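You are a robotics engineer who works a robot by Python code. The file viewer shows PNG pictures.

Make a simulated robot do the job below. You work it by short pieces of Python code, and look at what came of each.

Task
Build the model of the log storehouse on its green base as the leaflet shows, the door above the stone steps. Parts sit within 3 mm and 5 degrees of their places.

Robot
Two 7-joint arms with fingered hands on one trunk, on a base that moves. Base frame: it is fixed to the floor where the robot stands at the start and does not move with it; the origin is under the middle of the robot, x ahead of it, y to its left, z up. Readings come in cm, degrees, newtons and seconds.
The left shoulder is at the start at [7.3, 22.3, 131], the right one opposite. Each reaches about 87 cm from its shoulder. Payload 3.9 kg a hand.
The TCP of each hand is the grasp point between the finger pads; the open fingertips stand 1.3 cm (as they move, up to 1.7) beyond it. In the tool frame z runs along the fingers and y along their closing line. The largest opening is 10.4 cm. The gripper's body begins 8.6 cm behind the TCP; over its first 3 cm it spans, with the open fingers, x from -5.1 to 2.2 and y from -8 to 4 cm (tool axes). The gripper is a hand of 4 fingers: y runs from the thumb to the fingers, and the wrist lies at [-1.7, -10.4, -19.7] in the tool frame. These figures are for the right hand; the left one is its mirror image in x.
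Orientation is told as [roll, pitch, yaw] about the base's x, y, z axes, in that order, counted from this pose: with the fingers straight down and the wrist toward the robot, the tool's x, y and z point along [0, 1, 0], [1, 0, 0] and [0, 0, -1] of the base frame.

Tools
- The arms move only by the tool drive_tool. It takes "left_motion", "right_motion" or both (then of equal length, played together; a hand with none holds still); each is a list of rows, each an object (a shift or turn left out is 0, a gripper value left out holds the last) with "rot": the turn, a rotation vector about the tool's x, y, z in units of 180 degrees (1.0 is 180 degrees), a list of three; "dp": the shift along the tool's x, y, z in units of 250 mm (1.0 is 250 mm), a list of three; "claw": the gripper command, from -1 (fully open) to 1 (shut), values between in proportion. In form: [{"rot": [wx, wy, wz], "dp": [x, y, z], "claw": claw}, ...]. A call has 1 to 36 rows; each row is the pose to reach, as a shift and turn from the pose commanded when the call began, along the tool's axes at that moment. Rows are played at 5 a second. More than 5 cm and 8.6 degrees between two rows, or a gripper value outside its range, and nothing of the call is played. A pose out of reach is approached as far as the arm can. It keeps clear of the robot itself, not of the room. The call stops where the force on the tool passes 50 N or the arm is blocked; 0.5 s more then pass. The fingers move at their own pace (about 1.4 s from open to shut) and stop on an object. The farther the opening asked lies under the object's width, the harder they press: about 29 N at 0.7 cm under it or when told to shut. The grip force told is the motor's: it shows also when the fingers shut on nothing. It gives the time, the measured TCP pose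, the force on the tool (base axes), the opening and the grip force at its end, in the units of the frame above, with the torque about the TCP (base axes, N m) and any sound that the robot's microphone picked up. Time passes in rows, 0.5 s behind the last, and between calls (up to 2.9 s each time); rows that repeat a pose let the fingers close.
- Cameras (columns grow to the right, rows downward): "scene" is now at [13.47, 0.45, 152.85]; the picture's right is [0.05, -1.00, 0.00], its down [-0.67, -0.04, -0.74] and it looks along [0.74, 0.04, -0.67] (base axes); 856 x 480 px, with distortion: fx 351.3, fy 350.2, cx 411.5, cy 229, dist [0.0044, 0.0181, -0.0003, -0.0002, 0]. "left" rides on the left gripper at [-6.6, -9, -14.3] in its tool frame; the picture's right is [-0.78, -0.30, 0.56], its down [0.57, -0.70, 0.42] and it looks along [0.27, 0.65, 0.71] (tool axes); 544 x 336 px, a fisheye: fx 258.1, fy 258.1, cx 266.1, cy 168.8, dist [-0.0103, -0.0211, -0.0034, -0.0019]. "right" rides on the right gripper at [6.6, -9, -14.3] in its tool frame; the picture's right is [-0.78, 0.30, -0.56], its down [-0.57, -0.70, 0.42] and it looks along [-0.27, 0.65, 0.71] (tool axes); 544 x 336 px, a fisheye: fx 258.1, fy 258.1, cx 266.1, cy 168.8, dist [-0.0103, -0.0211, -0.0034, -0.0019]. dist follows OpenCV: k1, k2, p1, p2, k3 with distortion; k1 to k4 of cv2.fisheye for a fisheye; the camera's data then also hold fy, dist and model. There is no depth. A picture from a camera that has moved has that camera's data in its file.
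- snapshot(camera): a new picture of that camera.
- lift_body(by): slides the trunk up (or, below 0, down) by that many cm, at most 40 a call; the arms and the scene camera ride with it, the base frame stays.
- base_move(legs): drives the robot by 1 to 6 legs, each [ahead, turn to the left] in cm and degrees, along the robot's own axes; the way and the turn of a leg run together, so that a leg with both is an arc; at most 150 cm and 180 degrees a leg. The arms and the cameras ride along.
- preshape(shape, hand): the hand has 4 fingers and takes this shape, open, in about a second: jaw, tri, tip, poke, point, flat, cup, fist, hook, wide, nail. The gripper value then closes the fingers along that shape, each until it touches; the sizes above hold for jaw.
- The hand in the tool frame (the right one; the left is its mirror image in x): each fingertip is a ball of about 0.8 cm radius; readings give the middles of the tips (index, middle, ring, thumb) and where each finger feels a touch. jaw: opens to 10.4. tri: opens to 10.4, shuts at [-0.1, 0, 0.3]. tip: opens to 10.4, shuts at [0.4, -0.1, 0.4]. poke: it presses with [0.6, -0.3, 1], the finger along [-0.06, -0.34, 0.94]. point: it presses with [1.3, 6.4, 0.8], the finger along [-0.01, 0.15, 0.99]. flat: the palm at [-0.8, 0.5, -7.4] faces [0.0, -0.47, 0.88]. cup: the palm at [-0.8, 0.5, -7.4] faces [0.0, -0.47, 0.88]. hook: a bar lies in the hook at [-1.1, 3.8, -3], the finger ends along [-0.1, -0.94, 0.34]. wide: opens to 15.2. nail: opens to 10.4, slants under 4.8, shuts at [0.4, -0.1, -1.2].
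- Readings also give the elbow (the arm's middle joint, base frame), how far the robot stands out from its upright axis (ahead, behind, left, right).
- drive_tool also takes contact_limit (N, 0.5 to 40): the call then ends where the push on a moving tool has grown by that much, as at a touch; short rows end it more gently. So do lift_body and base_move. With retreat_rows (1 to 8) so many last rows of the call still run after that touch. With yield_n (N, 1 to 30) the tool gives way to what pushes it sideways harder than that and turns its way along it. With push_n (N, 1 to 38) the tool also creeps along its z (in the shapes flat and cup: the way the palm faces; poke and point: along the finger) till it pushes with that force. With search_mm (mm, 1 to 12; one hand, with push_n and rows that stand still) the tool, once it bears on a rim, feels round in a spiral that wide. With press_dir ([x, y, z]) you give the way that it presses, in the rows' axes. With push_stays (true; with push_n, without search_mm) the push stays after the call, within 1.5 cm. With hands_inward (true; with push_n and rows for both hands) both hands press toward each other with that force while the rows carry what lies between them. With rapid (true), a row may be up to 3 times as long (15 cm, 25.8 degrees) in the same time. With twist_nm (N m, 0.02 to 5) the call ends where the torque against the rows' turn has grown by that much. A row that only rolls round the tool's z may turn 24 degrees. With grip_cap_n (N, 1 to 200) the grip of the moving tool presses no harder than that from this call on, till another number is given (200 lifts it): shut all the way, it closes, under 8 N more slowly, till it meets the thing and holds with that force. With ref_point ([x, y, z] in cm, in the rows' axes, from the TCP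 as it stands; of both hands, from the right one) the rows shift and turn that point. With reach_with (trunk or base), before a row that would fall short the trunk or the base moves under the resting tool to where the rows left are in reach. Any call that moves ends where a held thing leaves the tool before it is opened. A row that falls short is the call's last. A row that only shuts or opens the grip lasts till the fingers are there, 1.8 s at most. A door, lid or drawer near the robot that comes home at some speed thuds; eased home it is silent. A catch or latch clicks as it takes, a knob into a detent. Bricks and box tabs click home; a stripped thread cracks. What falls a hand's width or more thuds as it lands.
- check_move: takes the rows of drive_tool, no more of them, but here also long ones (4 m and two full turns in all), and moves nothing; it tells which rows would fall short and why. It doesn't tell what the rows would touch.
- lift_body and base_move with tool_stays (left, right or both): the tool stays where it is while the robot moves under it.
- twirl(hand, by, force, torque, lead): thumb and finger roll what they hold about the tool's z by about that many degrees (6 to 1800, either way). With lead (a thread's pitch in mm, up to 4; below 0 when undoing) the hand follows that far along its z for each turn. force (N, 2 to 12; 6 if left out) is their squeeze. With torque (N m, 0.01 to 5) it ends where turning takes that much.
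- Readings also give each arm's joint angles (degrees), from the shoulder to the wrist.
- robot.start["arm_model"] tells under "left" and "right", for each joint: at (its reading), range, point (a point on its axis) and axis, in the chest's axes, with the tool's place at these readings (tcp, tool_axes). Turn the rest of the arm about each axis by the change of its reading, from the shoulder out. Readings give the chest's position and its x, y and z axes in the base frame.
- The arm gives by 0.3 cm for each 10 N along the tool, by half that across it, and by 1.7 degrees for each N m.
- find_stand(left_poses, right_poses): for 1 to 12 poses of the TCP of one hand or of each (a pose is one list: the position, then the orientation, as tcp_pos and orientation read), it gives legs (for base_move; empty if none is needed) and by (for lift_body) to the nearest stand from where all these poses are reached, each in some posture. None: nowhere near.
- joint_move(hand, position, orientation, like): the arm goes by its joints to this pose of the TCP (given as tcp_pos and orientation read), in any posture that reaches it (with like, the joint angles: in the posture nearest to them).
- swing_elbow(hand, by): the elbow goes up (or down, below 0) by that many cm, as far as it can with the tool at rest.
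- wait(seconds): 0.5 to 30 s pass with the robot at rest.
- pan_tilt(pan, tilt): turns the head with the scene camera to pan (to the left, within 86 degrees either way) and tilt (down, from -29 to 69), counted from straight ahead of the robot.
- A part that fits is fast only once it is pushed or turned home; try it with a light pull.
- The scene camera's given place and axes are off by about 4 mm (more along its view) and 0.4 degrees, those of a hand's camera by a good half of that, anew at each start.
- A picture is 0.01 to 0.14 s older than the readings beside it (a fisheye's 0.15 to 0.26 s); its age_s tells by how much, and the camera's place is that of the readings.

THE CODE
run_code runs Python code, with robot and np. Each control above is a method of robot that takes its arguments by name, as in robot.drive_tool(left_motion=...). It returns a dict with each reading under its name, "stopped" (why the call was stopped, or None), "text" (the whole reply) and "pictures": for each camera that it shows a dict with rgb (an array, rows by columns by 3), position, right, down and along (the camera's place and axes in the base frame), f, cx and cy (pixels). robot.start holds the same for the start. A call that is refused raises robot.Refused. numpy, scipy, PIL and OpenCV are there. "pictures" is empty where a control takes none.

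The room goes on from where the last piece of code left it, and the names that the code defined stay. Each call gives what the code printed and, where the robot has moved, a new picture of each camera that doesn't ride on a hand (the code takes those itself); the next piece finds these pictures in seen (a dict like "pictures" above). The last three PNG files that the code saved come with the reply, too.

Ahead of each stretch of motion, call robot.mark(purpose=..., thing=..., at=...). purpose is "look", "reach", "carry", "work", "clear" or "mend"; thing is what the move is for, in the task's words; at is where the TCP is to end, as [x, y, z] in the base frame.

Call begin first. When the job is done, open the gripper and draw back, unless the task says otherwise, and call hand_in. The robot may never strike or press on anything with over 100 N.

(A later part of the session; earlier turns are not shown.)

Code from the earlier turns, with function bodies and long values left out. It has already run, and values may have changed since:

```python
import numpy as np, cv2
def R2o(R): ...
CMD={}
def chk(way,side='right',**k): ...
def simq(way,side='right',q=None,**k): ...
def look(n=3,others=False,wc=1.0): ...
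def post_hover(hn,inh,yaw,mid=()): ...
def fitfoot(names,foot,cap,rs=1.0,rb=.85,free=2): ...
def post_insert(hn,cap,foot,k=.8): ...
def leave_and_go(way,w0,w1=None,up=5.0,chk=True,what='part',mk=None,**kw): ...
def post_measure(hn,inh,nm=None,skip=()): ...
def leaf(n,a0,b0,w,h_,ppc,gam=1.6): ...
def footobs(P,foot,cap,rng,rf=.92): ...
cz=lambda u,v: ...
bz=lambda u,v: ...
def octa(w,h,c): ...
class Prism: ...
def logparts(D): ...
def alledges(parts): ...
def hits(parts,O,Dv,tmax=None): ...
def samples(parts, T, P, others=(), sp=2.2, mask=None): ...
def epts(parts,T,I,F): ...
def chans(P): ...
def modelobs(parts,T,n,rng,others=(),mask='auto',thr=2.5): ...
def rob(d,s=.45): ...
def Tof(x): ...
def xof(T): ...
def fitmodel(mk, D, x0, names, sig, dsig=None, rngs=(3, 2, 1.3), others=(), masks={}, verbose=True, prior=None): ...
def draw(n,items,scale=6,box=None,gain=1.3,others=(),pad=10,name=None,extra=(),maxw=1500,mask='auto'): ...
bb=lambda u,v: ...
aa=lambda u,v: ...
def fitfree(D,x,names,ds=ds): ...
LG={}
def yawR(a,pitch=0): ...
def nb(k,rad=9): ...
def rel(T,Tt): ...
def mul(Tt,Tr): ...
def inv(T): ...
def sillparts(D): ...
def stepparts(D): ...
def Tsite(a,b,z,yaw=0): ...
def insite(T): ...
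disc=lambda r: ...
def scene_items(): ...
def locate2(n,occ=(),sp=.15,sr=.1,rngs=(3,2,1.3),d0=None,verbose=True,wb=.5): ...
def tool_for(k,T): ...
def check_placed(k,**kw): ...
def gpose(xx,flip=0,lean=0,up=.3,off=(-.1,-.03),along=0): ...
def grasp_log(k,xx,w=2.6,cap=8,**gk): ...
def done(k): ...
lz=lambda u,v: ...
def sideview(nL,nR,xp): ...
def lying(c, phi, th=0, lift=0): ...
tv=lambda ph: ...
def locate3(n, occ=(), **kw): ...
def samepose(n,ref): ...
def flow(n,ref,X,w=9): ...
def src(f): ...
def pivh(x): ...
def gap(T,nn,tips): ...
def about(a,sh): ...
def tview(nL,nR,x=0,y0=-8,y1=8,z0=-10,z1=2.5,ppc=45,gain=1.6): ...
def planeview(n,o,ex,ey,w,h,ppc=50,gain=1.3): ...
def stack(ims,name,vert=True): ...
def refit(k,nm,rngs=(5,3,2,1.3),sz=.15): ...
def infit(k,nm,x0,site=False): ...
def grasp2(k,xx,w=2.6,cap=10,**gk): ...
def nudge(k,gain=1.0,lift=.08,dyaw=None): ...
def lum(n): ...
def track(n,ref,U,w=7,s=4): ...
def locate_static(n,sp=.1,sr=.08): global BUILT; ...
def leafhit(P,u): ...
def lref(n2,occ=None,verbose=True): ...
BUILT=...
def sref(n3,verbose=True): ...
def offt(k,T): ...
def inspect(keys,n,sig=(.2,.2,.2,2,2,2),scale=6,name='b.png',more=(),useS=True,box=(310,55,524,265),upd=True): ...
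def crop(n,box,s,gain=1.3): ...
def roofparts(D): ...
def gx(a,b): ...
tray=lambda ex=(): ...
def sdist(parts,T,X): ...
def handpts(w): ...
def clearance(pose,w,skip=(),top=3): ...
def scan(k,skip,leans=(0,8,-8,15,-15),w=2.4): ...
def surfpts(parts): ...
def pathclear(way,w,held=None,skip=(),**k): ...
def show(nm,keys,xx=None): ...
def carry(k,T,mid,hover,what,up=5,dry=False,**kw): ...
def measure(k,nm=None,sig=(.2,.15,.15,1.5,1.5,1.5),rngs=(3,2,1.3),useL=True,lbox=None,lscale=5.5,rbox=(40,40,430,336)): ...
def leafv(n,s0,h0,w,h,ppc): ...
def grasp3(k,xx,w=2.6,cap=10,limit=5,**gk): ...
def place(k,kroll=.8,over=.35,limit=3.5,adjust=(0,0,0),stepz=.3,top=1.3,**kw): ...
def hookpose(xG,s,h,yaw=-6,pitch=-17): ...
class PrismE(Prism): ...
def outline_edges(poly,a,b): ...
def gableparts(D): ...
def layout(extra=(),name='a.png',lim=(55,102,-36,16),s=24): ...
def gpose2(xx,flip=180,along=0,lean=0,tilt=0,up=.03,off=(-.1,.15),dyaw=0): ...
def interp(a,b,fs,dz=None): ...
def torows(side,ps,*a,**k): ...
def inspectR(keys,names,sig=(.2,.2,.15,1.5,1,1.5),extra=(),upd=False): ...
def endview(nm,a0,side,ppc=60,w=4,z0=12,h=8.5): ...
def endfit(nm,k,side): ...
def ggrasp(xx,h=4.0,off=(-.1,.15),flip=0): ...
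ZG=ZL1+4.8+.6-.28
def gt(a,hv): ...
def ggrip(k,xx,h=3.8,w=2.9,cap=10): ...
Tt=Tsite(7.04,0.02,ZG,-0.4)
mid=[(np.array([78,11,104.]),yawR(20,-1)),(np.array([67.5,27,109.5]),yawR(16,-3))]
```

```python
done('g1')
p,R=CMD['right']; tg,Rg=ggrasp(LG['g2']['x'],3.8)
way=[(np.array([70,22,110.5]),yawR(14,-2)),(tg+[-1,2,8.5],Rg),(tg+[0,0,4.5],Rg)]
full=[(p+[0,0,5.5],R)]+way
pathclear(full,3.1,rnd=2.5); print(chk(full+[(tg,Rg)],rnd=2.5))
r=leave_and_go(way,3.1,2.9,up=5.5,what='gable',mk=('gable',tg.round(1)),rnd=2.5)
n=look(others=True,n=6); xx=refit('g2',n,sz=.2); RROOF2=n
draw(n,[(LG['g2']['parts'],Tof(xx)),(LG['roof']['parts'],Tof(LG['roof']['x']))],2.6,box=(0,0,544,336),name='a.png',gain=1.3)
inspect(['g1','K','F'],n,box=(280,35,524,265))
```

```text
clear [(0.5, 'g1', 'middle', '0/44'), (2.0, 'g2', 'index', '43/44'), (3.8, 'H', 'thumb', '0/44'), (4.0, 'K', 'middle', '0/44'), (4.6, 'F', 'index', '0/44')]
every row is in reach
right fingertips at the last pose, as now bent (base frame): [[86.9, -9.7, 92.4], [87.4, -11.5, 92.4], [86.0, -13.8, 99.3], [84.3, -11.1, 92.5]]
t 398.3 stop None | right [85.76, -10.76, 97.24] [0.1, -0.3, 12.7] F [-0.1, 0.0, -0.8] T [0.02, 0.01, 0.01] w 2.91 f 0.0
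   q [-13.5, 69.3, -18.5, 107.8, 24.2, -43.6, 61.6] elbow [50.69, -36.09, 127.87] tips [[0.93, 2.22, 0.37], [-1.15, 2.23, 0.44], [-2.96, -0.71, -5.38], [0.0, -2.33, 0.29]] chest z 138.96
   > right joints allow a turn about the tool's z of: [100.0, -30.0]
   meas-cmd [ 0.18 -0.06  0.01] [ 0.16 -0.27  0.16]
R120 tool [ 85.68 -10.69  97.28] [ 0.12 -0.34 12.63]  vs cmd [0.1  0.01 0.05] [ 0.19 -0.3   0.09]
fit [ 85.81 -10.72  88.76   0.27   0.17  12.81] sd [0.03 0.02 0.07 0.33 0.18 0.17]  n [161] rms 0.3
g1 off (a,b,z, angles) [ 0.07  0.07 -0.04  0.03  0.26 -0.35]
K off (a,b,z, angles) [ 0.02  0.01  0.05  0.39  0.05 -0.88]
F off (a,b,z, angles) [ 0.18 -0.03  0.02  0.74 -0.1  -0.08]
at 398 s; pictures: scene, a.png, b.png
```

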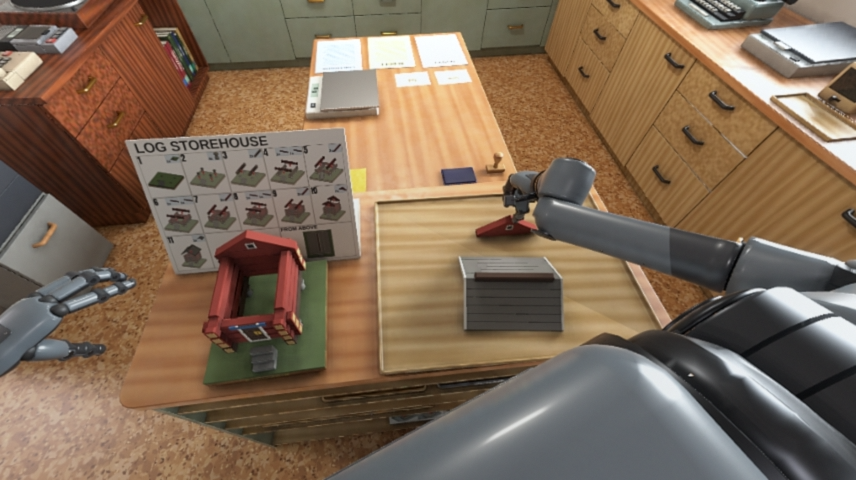

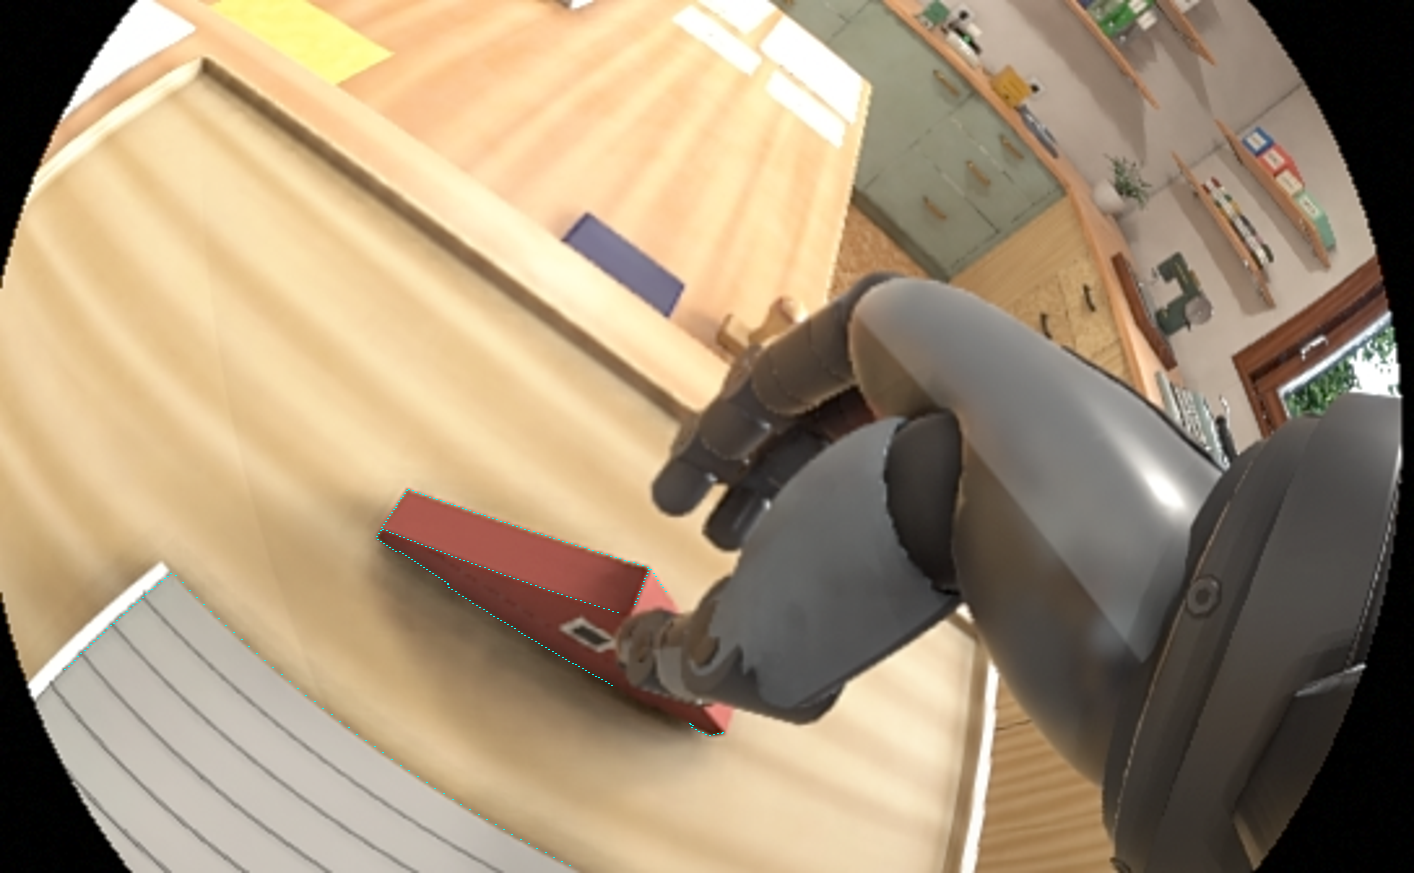

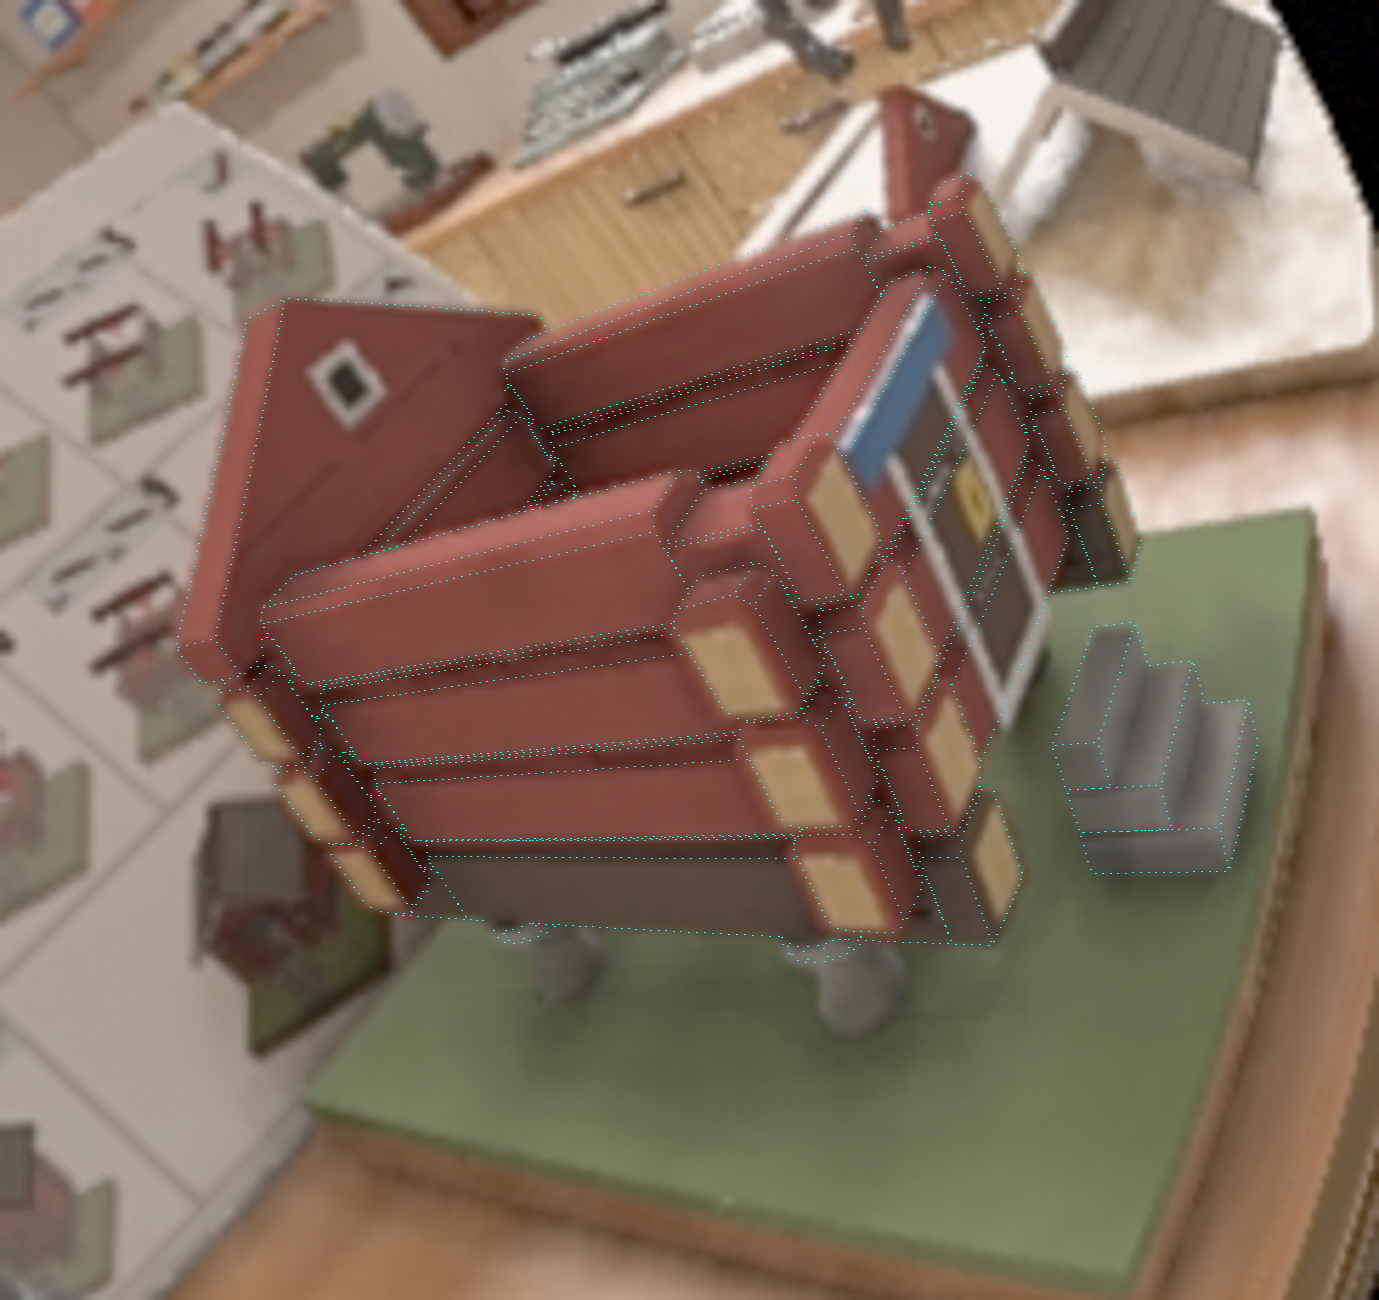

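```python
n=ggrip('g2',xx)
Tt=Tsite(-6.95,0.03,ZG,-0.4); pt,Rt=tool_for('g2',Tt); print(pt.round(2),R2o(Rt).round(1))
mid=[(np.array([76,5,104.]),yawR(14,-1)),(np.array([57,25,109.5]),yawR(15,-3))]
w_=carry('g2',Tt,mid,1.7,'gable',up=6,dry=True,step=4.4); print(simq(w_)[::2].round(0))
```

```text
t 401.9 stop None | right [85.78, -10.75, 93.04] [0.1, 0.2, 12.8] F [-0.1, -0.2, -0.2] T [-0.03, -0.01, 0.01] w 1.47 f 10.2
   q [-10.6, 63.6, -22.6, 101.2, 20.3, -41.1, 60.5] elbow [50.0, -35.24, 124.94] tips [[0.85, 1.5, 0.32], [-1.08, 1.49, 0.4], [-3.02, -0.76, -6.15], [0.03, -1.5, 0.3]] chest z 138.96
   > left_mean force: [-0.3, 0.12, -0.13]
   > right_mean force: [-0.11, -0.11, -0.07]
   > right_touch: [[0.86, 0.92, 0.39], [-1.04, 0.86, 0.35], -, [0.01, -0.88, 0.26]]
   > right joints allow a turn about the tool's z of: [170.0, -30.0]
   meas-cmd [ 0.09 -0.11  0.13] [ 0.05  0.22 -0.01]
R121 tool [ 85.62 -10.66  92.96] [ 0.19  0.25 12.65]  vs cmd [-0.08 -0.02  0.05] [ 0.13  0.28 -0.16]
fit [ 85.78 -10.75  88.72   0.05   2.45  11.23] sd [0.04 0.02 0.1  0.63 0.28 0.37]  n [146] rms 0.22
fit [ 85.78 -10.75  88.72   0.11   2.49  11.26] sd [0.04 0.02 0.1  0.63 0.28 0.37]  n [146] rms 0.2
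in hand [-0.09  0.08  4.25] [179.9  -2.2  91.4]
[ 50.81  36.66 105.93] [ 0.  -2.2 16.5]
clear [(0.9, 'F', 'held', '46/47'), (0.9, 'K', 'held', '46/47'), (1.9, 'E', 'held', '46/47'), (3.2, 'B', 'held', '46/47'), (3.2, 'G', 'held', '46/47')]
20 rows
[[ -11.   66.  -21.  104.   22.  -42.   61.    0.   50.  -35.  126.]
 [ -13.   70.  -18.  116.   23.  -51.   64.    0.   51.  -36.  128.]
 [  -7.   65.  -24.  124.   17.  -64.   69.    0.   52.  -34.  125.]
 [   2.   58.  -33.  129.   10.  -77.   73.    0.   53.  -31.  122.]
 [  10.   48.  -44.  132.    3.  -90.   77.    0.   54.  -26.  119.]
 [  18.   36.  -54.  131.   -4. -102.   80.    0.   55.  -19.  116.]
 [  26.   23.  -62.  124.   -7. -111.   83.    0.   54.  -11.  115.]
 [  29.    6.  -63.  110.  -13. -113.   81.    0.   50.   -3.  114.]
 [  32.   -2.  -65.   98.  -12. -110.   84.    0.   49.    1.  115.]]
at 402 s; pictures: scene, a.png
```

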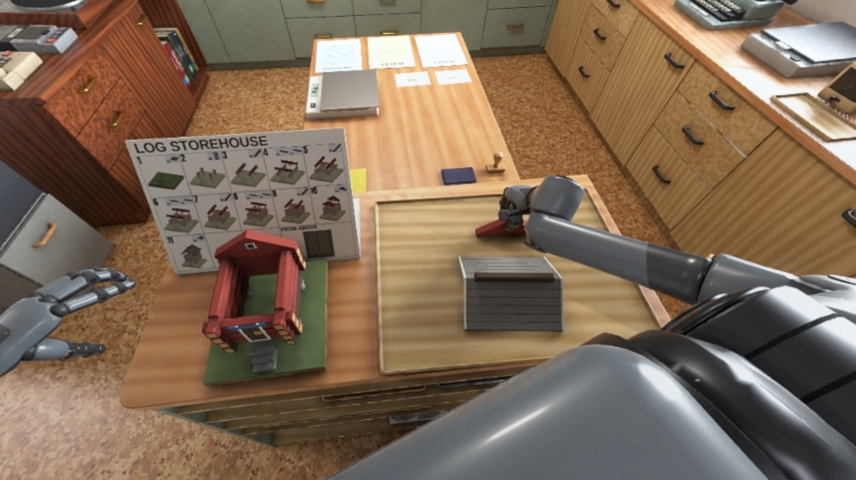

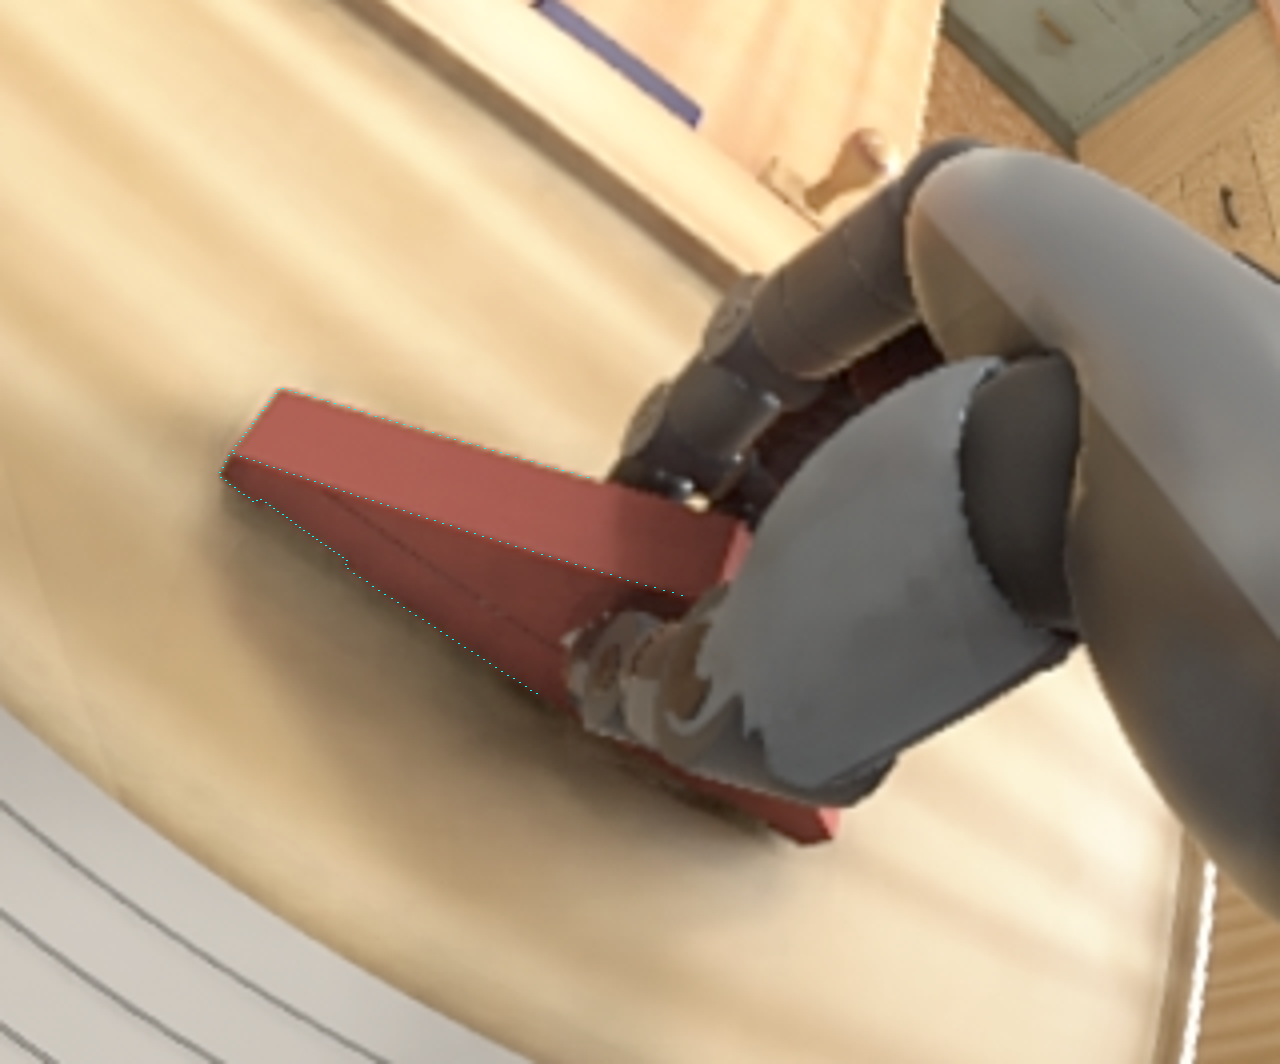

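```python
r=carry('g2',Tt,mid,1.7,'gable',up=6,step=4.4)
n=measure('g2',sig=(.2,.2,.2,1.5,2.5,1.5),lbox=(280,15,504,235))
```

```text
clear [(0.9, 'F', 'held', '46/47'), (0.9, 'K', 'held', '46/47'), (1.9, 'E', 'held', '46/47'), (3.2, 'B', 'held', '46/47'), (3.2, 'G', 'held', '46/47')]
t 406.2 stop None | right [50.67, 36.67, 107.24] [-0.2, -2.4, 16.6] F [0.5, -0.4, -0.4] T [-0.03, -0.01, 0.03] w 1.46 f 10.2
   q [37.2, 1.5, -68.8, 98.8, -5.1, -110.2, 90.6] elbow [51.04, 0.59, 116.17] tips [[0.85, 1.5, 0.32], [-1.08, 1.45, 0.37], [-3.06, -0.48, -6.43], [0.03, -1.5, 0.3]] chest z 138.92
   > left_mean force: [0.09, 0.11, 0.13]
   > right_mean force: [-0.34, 0.29, -0.52]
   > right_touch: [[0.82, 0.98, 0.33], [-1.11, 0.91, 0.44], -, [-0.02, -0.89, 0.33]]
   > right joints allow a turn about the tool's z of: [10.0, -280.0]
   meas-cmd [-0.14  0.01 -0.39] [-0.16 -0.22  0.1 ]
R122 tool [ 50.64  36.72 107.3 ] [-0.33 -2.46 16.43]  vs cmd [-0.17  0.07 -0.34] [-0.27 -0.31 -0.09]
coarse [-0.   0.1 -0.2] R122 loc shift [ 0.02 -0.01  0.12] rot [-0.04  0.13  0.04] sd [0.02 0.03 0.02] n 50 1263 rms 0.38
fit [ 50.89  36.76 103.17   0.57  -0.49  15.19] sd [0.02 0.01 0.01 0.17 0.19 0.14]  n [144, 143] rms 0.43
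in hand [-0.03  0.01  4.13] | off (a,b,z,ang) [-0.14  0.16  1.48  0.57 -0.49  0.09] | right cam only [-0.1   0.16  1.39  0.52 -0.43  0.  ]
at 406 s; pictures: scene, a.png, b.png
```

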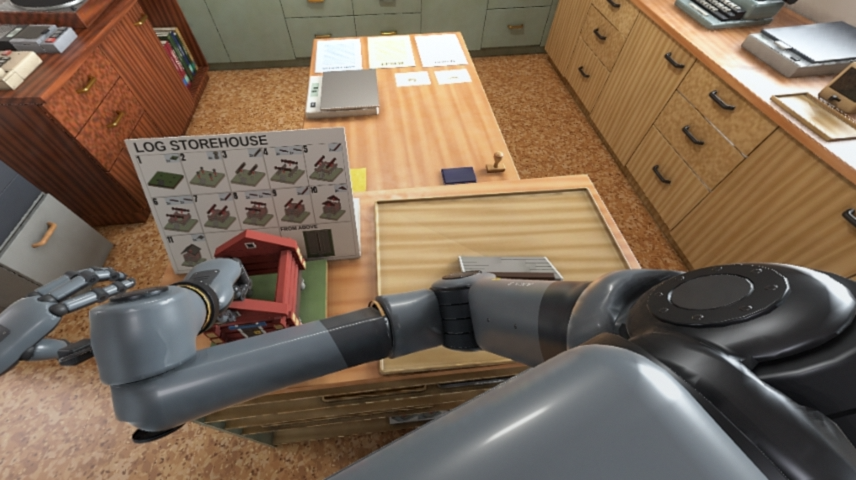

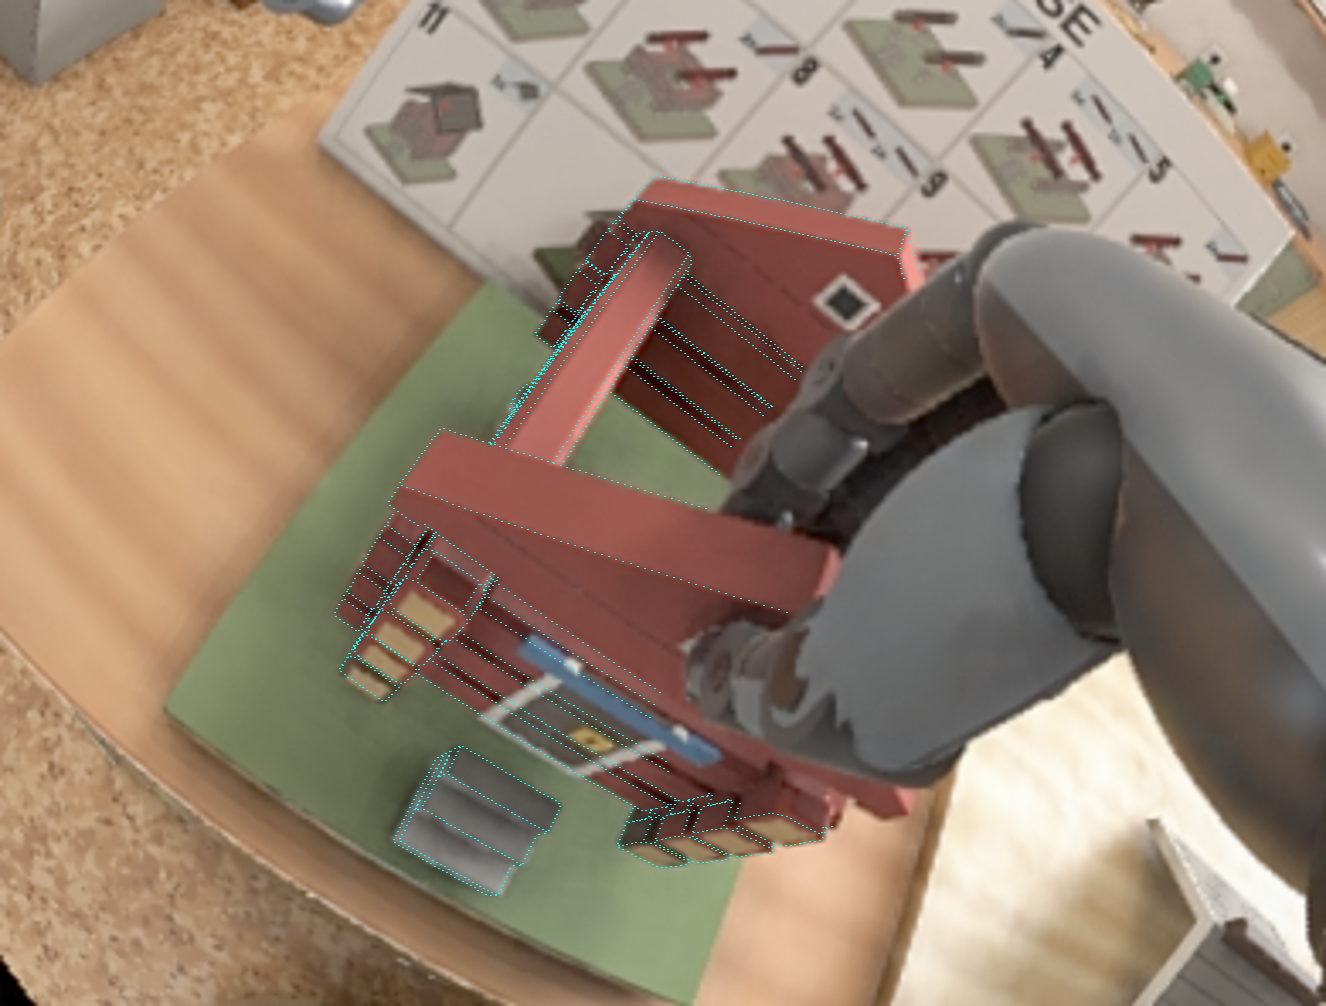

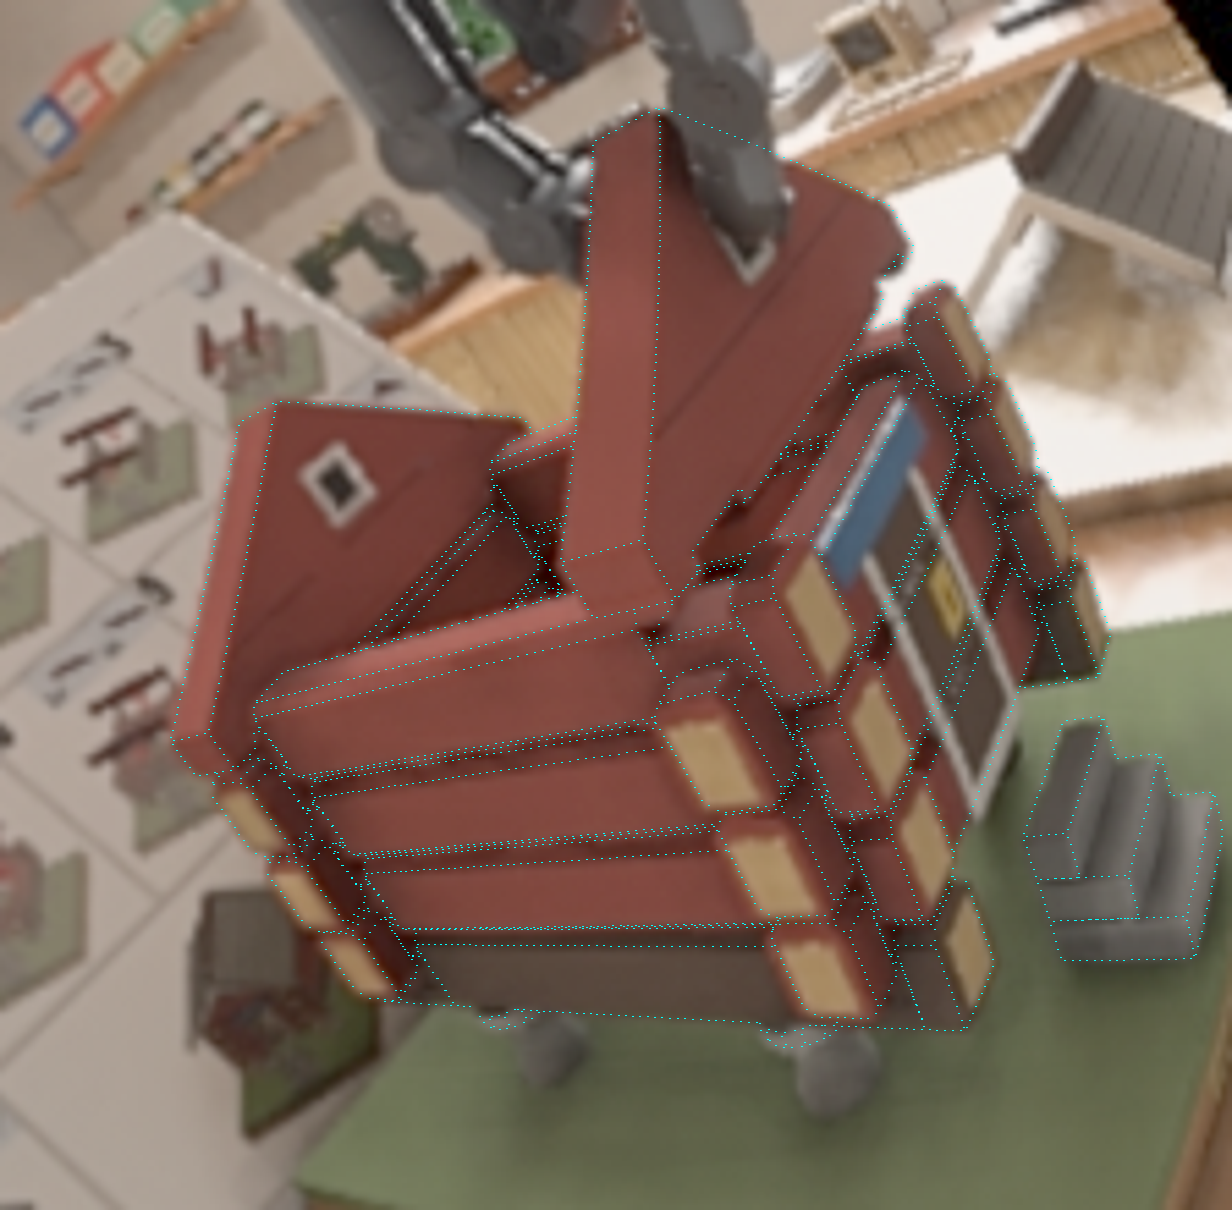

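```python
RG2=n
r=place('g2',kroll=.7,top=1.05,limit=3)
n=check_placed('g2',lbox=(280,15,504,235))
```

```text
t 408.3 stop stopped in row 8 (right hand): the force on the tool changed by as much as was asked; the commanded pose now lies on the row's line, as far along as the tool got | right [50.83, 36.67, 105.81] [-0.6, -1.9, 16.5] F [0.0, -0.6, 0.5] T [0.02, 0.02, 0.0] w 1.49 f 10.3
   q [37.0, 2.3, -69.7, 97.6, -4.2, -108.7, 91.6] elbow [51.57, 0.64, 116.14] tips [[0.82, 1.41, 0.43], [-1.07, 1.36, 0.33], [-3.0, -0.38, -6.48], [0.03, -1.5, 0.3]] chest z 138.99
   > right_touch: [[0.85, 0.89, 0.34], [-1.12, 0.98, 0.24], -, [-0.06, -0.98, 0.31]]
   > right joints allow a turn about the tool's z of: [10.0, -280.0]
   > stopped in row 8 (right hand): the force on the tool changed by as much as was asked; the commanded pose now lies on the row's line, as far along as the tool got
   meas-cmd [-0.08 -0.01  0.35] [ 0.14 -0.03  0.11]
   (synced)
R123 tool [ 50.92  36.53 105.83] [-0.74 -1.88 16.53]  vs cmd [ 0.09 -0.14  0.02] [-0.14 -0.02  0.02]
coarse [-0.   0.1 -0.1] R123 loc shift [0.04 0.01 0.12] rot [-0.05  0.16 -0.02] sd [0.02 0.03 0.02] n 52 1312 rms 0.37
fit [ 51.01  36.65 101.67   0.14   0.21  14.98] sd [0.02 0.01 0.02 0.2  0.2  0.15]  n [135, 128] rms 0.43
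in hand [-0.04  0.    4.14] | off (a,b,z,ang) [-0.05  0.02 -0.02  0.14  0.21 -0.12] | right cam only [-0.08  0.01  0.01  1.27  0.64  0.48]
at 408 s; pictures: scene, a.png, b.png
```

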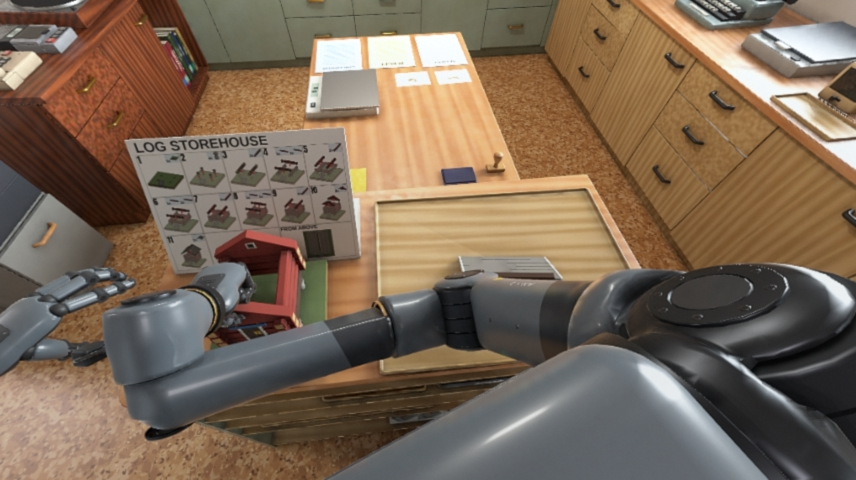

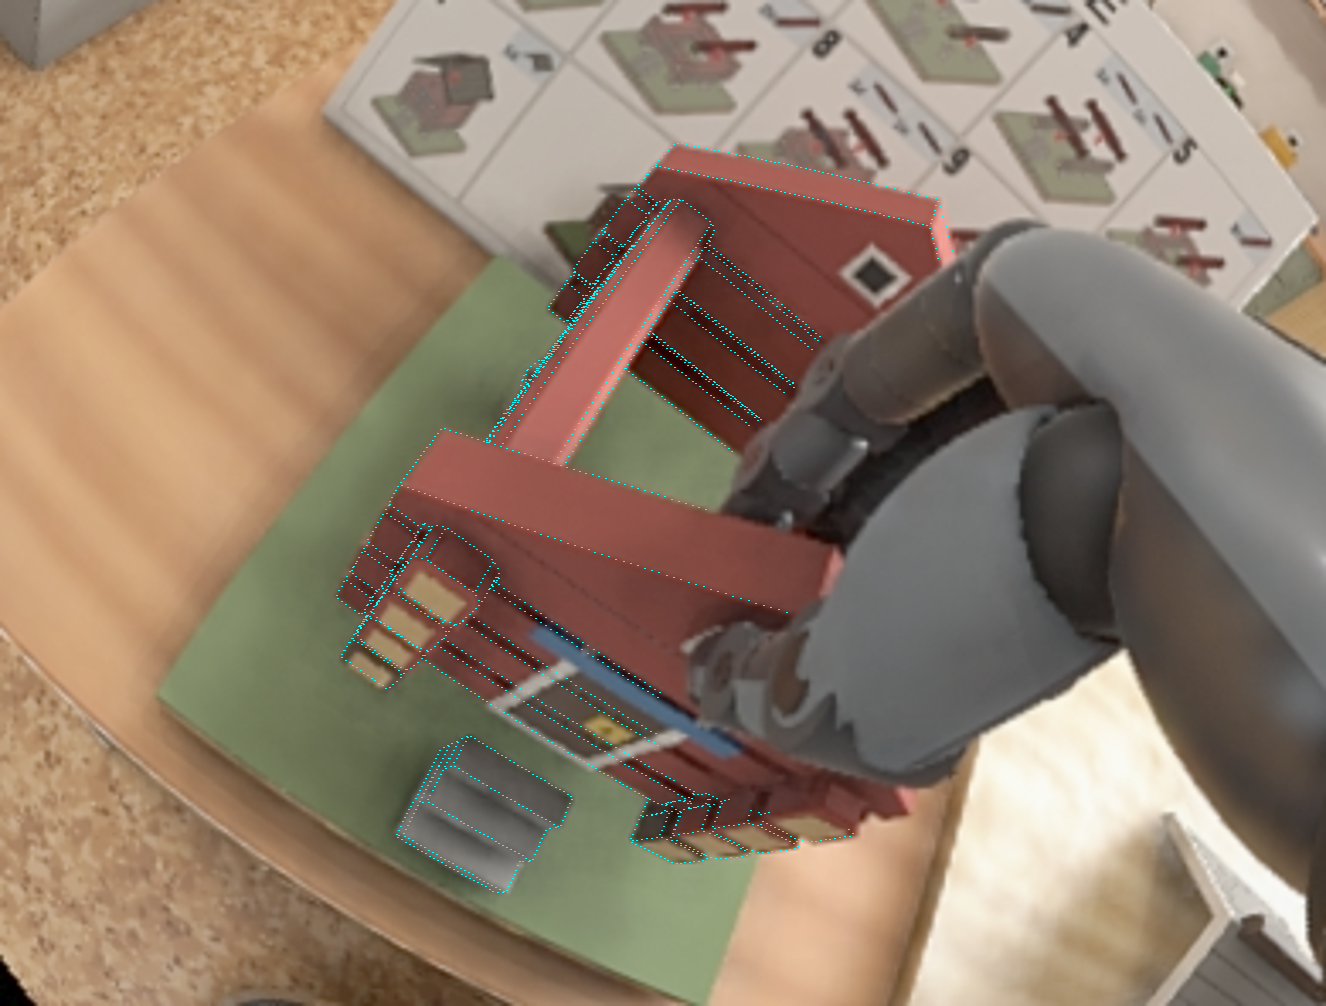

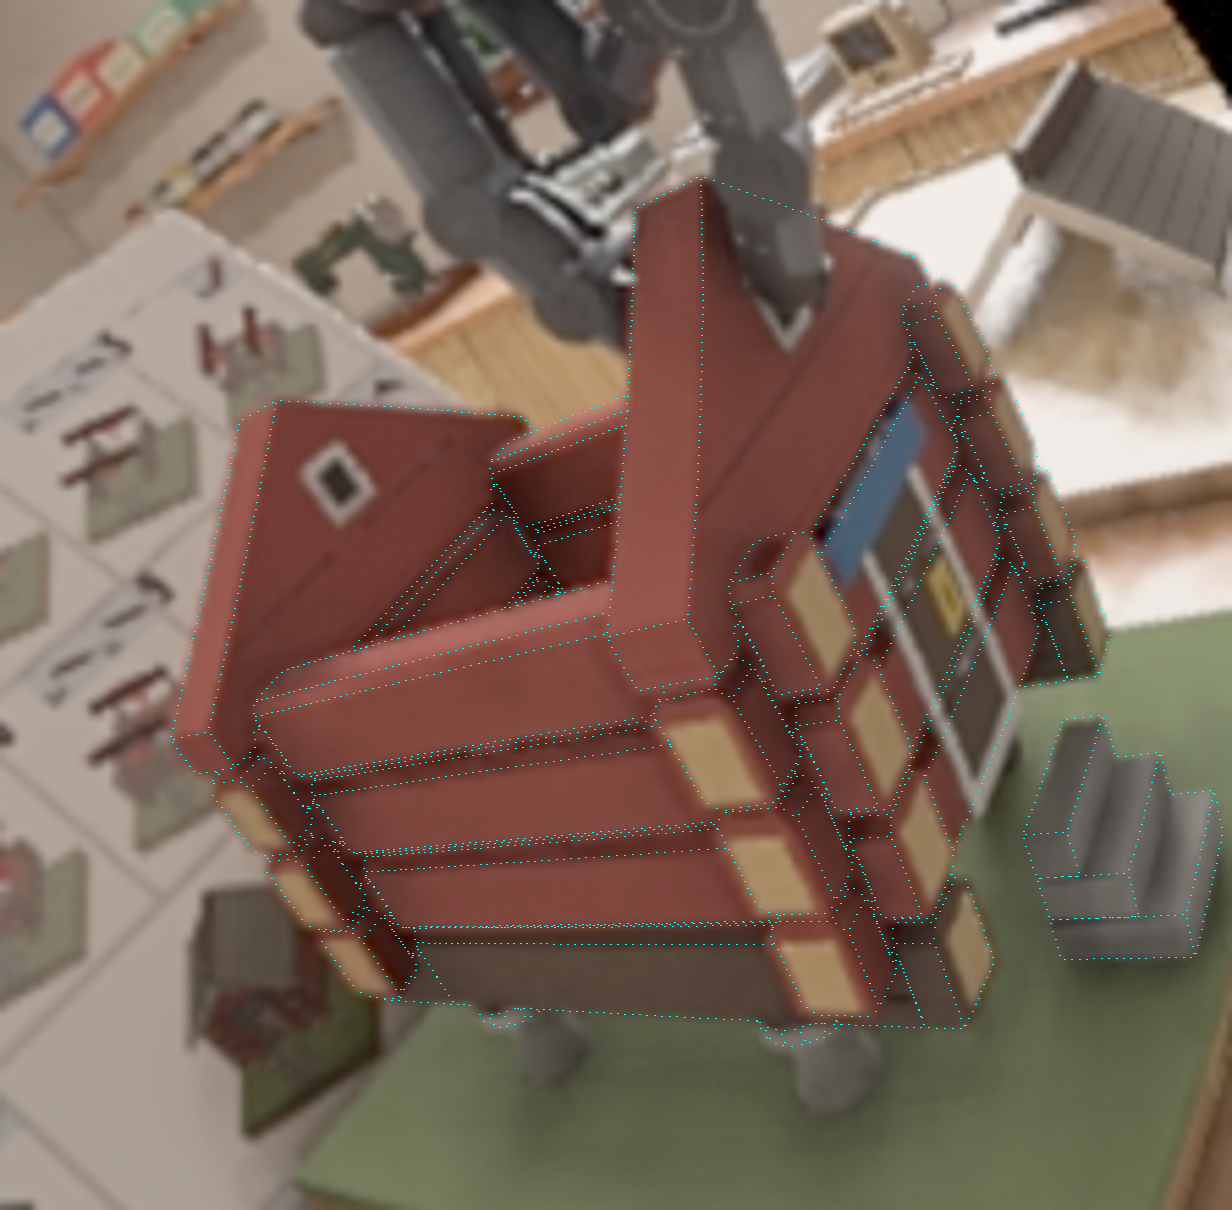

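```python
done('g2')
nL=look(others=True,n=12); lref('L'+nL[1:],verbose=False)
stack([crop('L'+nL[1:],(440,10,530,100),10,1.0),crop(nL,(360,260,440,336),10,1.3)],'a.png',vert=False)
stack([crop('R105',(30,140,260,336),5.5,1.4)],'b.png')
stack([crop('R106',(60,130,290,336),5.5,1.4)],'c.png')
```

```text
R124 tool [ 50.92  36.53 105.83] [-0.74 -1.88 16.52]  vs cmd [ 0.05 -0.18  0.02] [ 0.05 -0.16  0.02]
at 408 s; pictures: a.png, b.png, c.png
```

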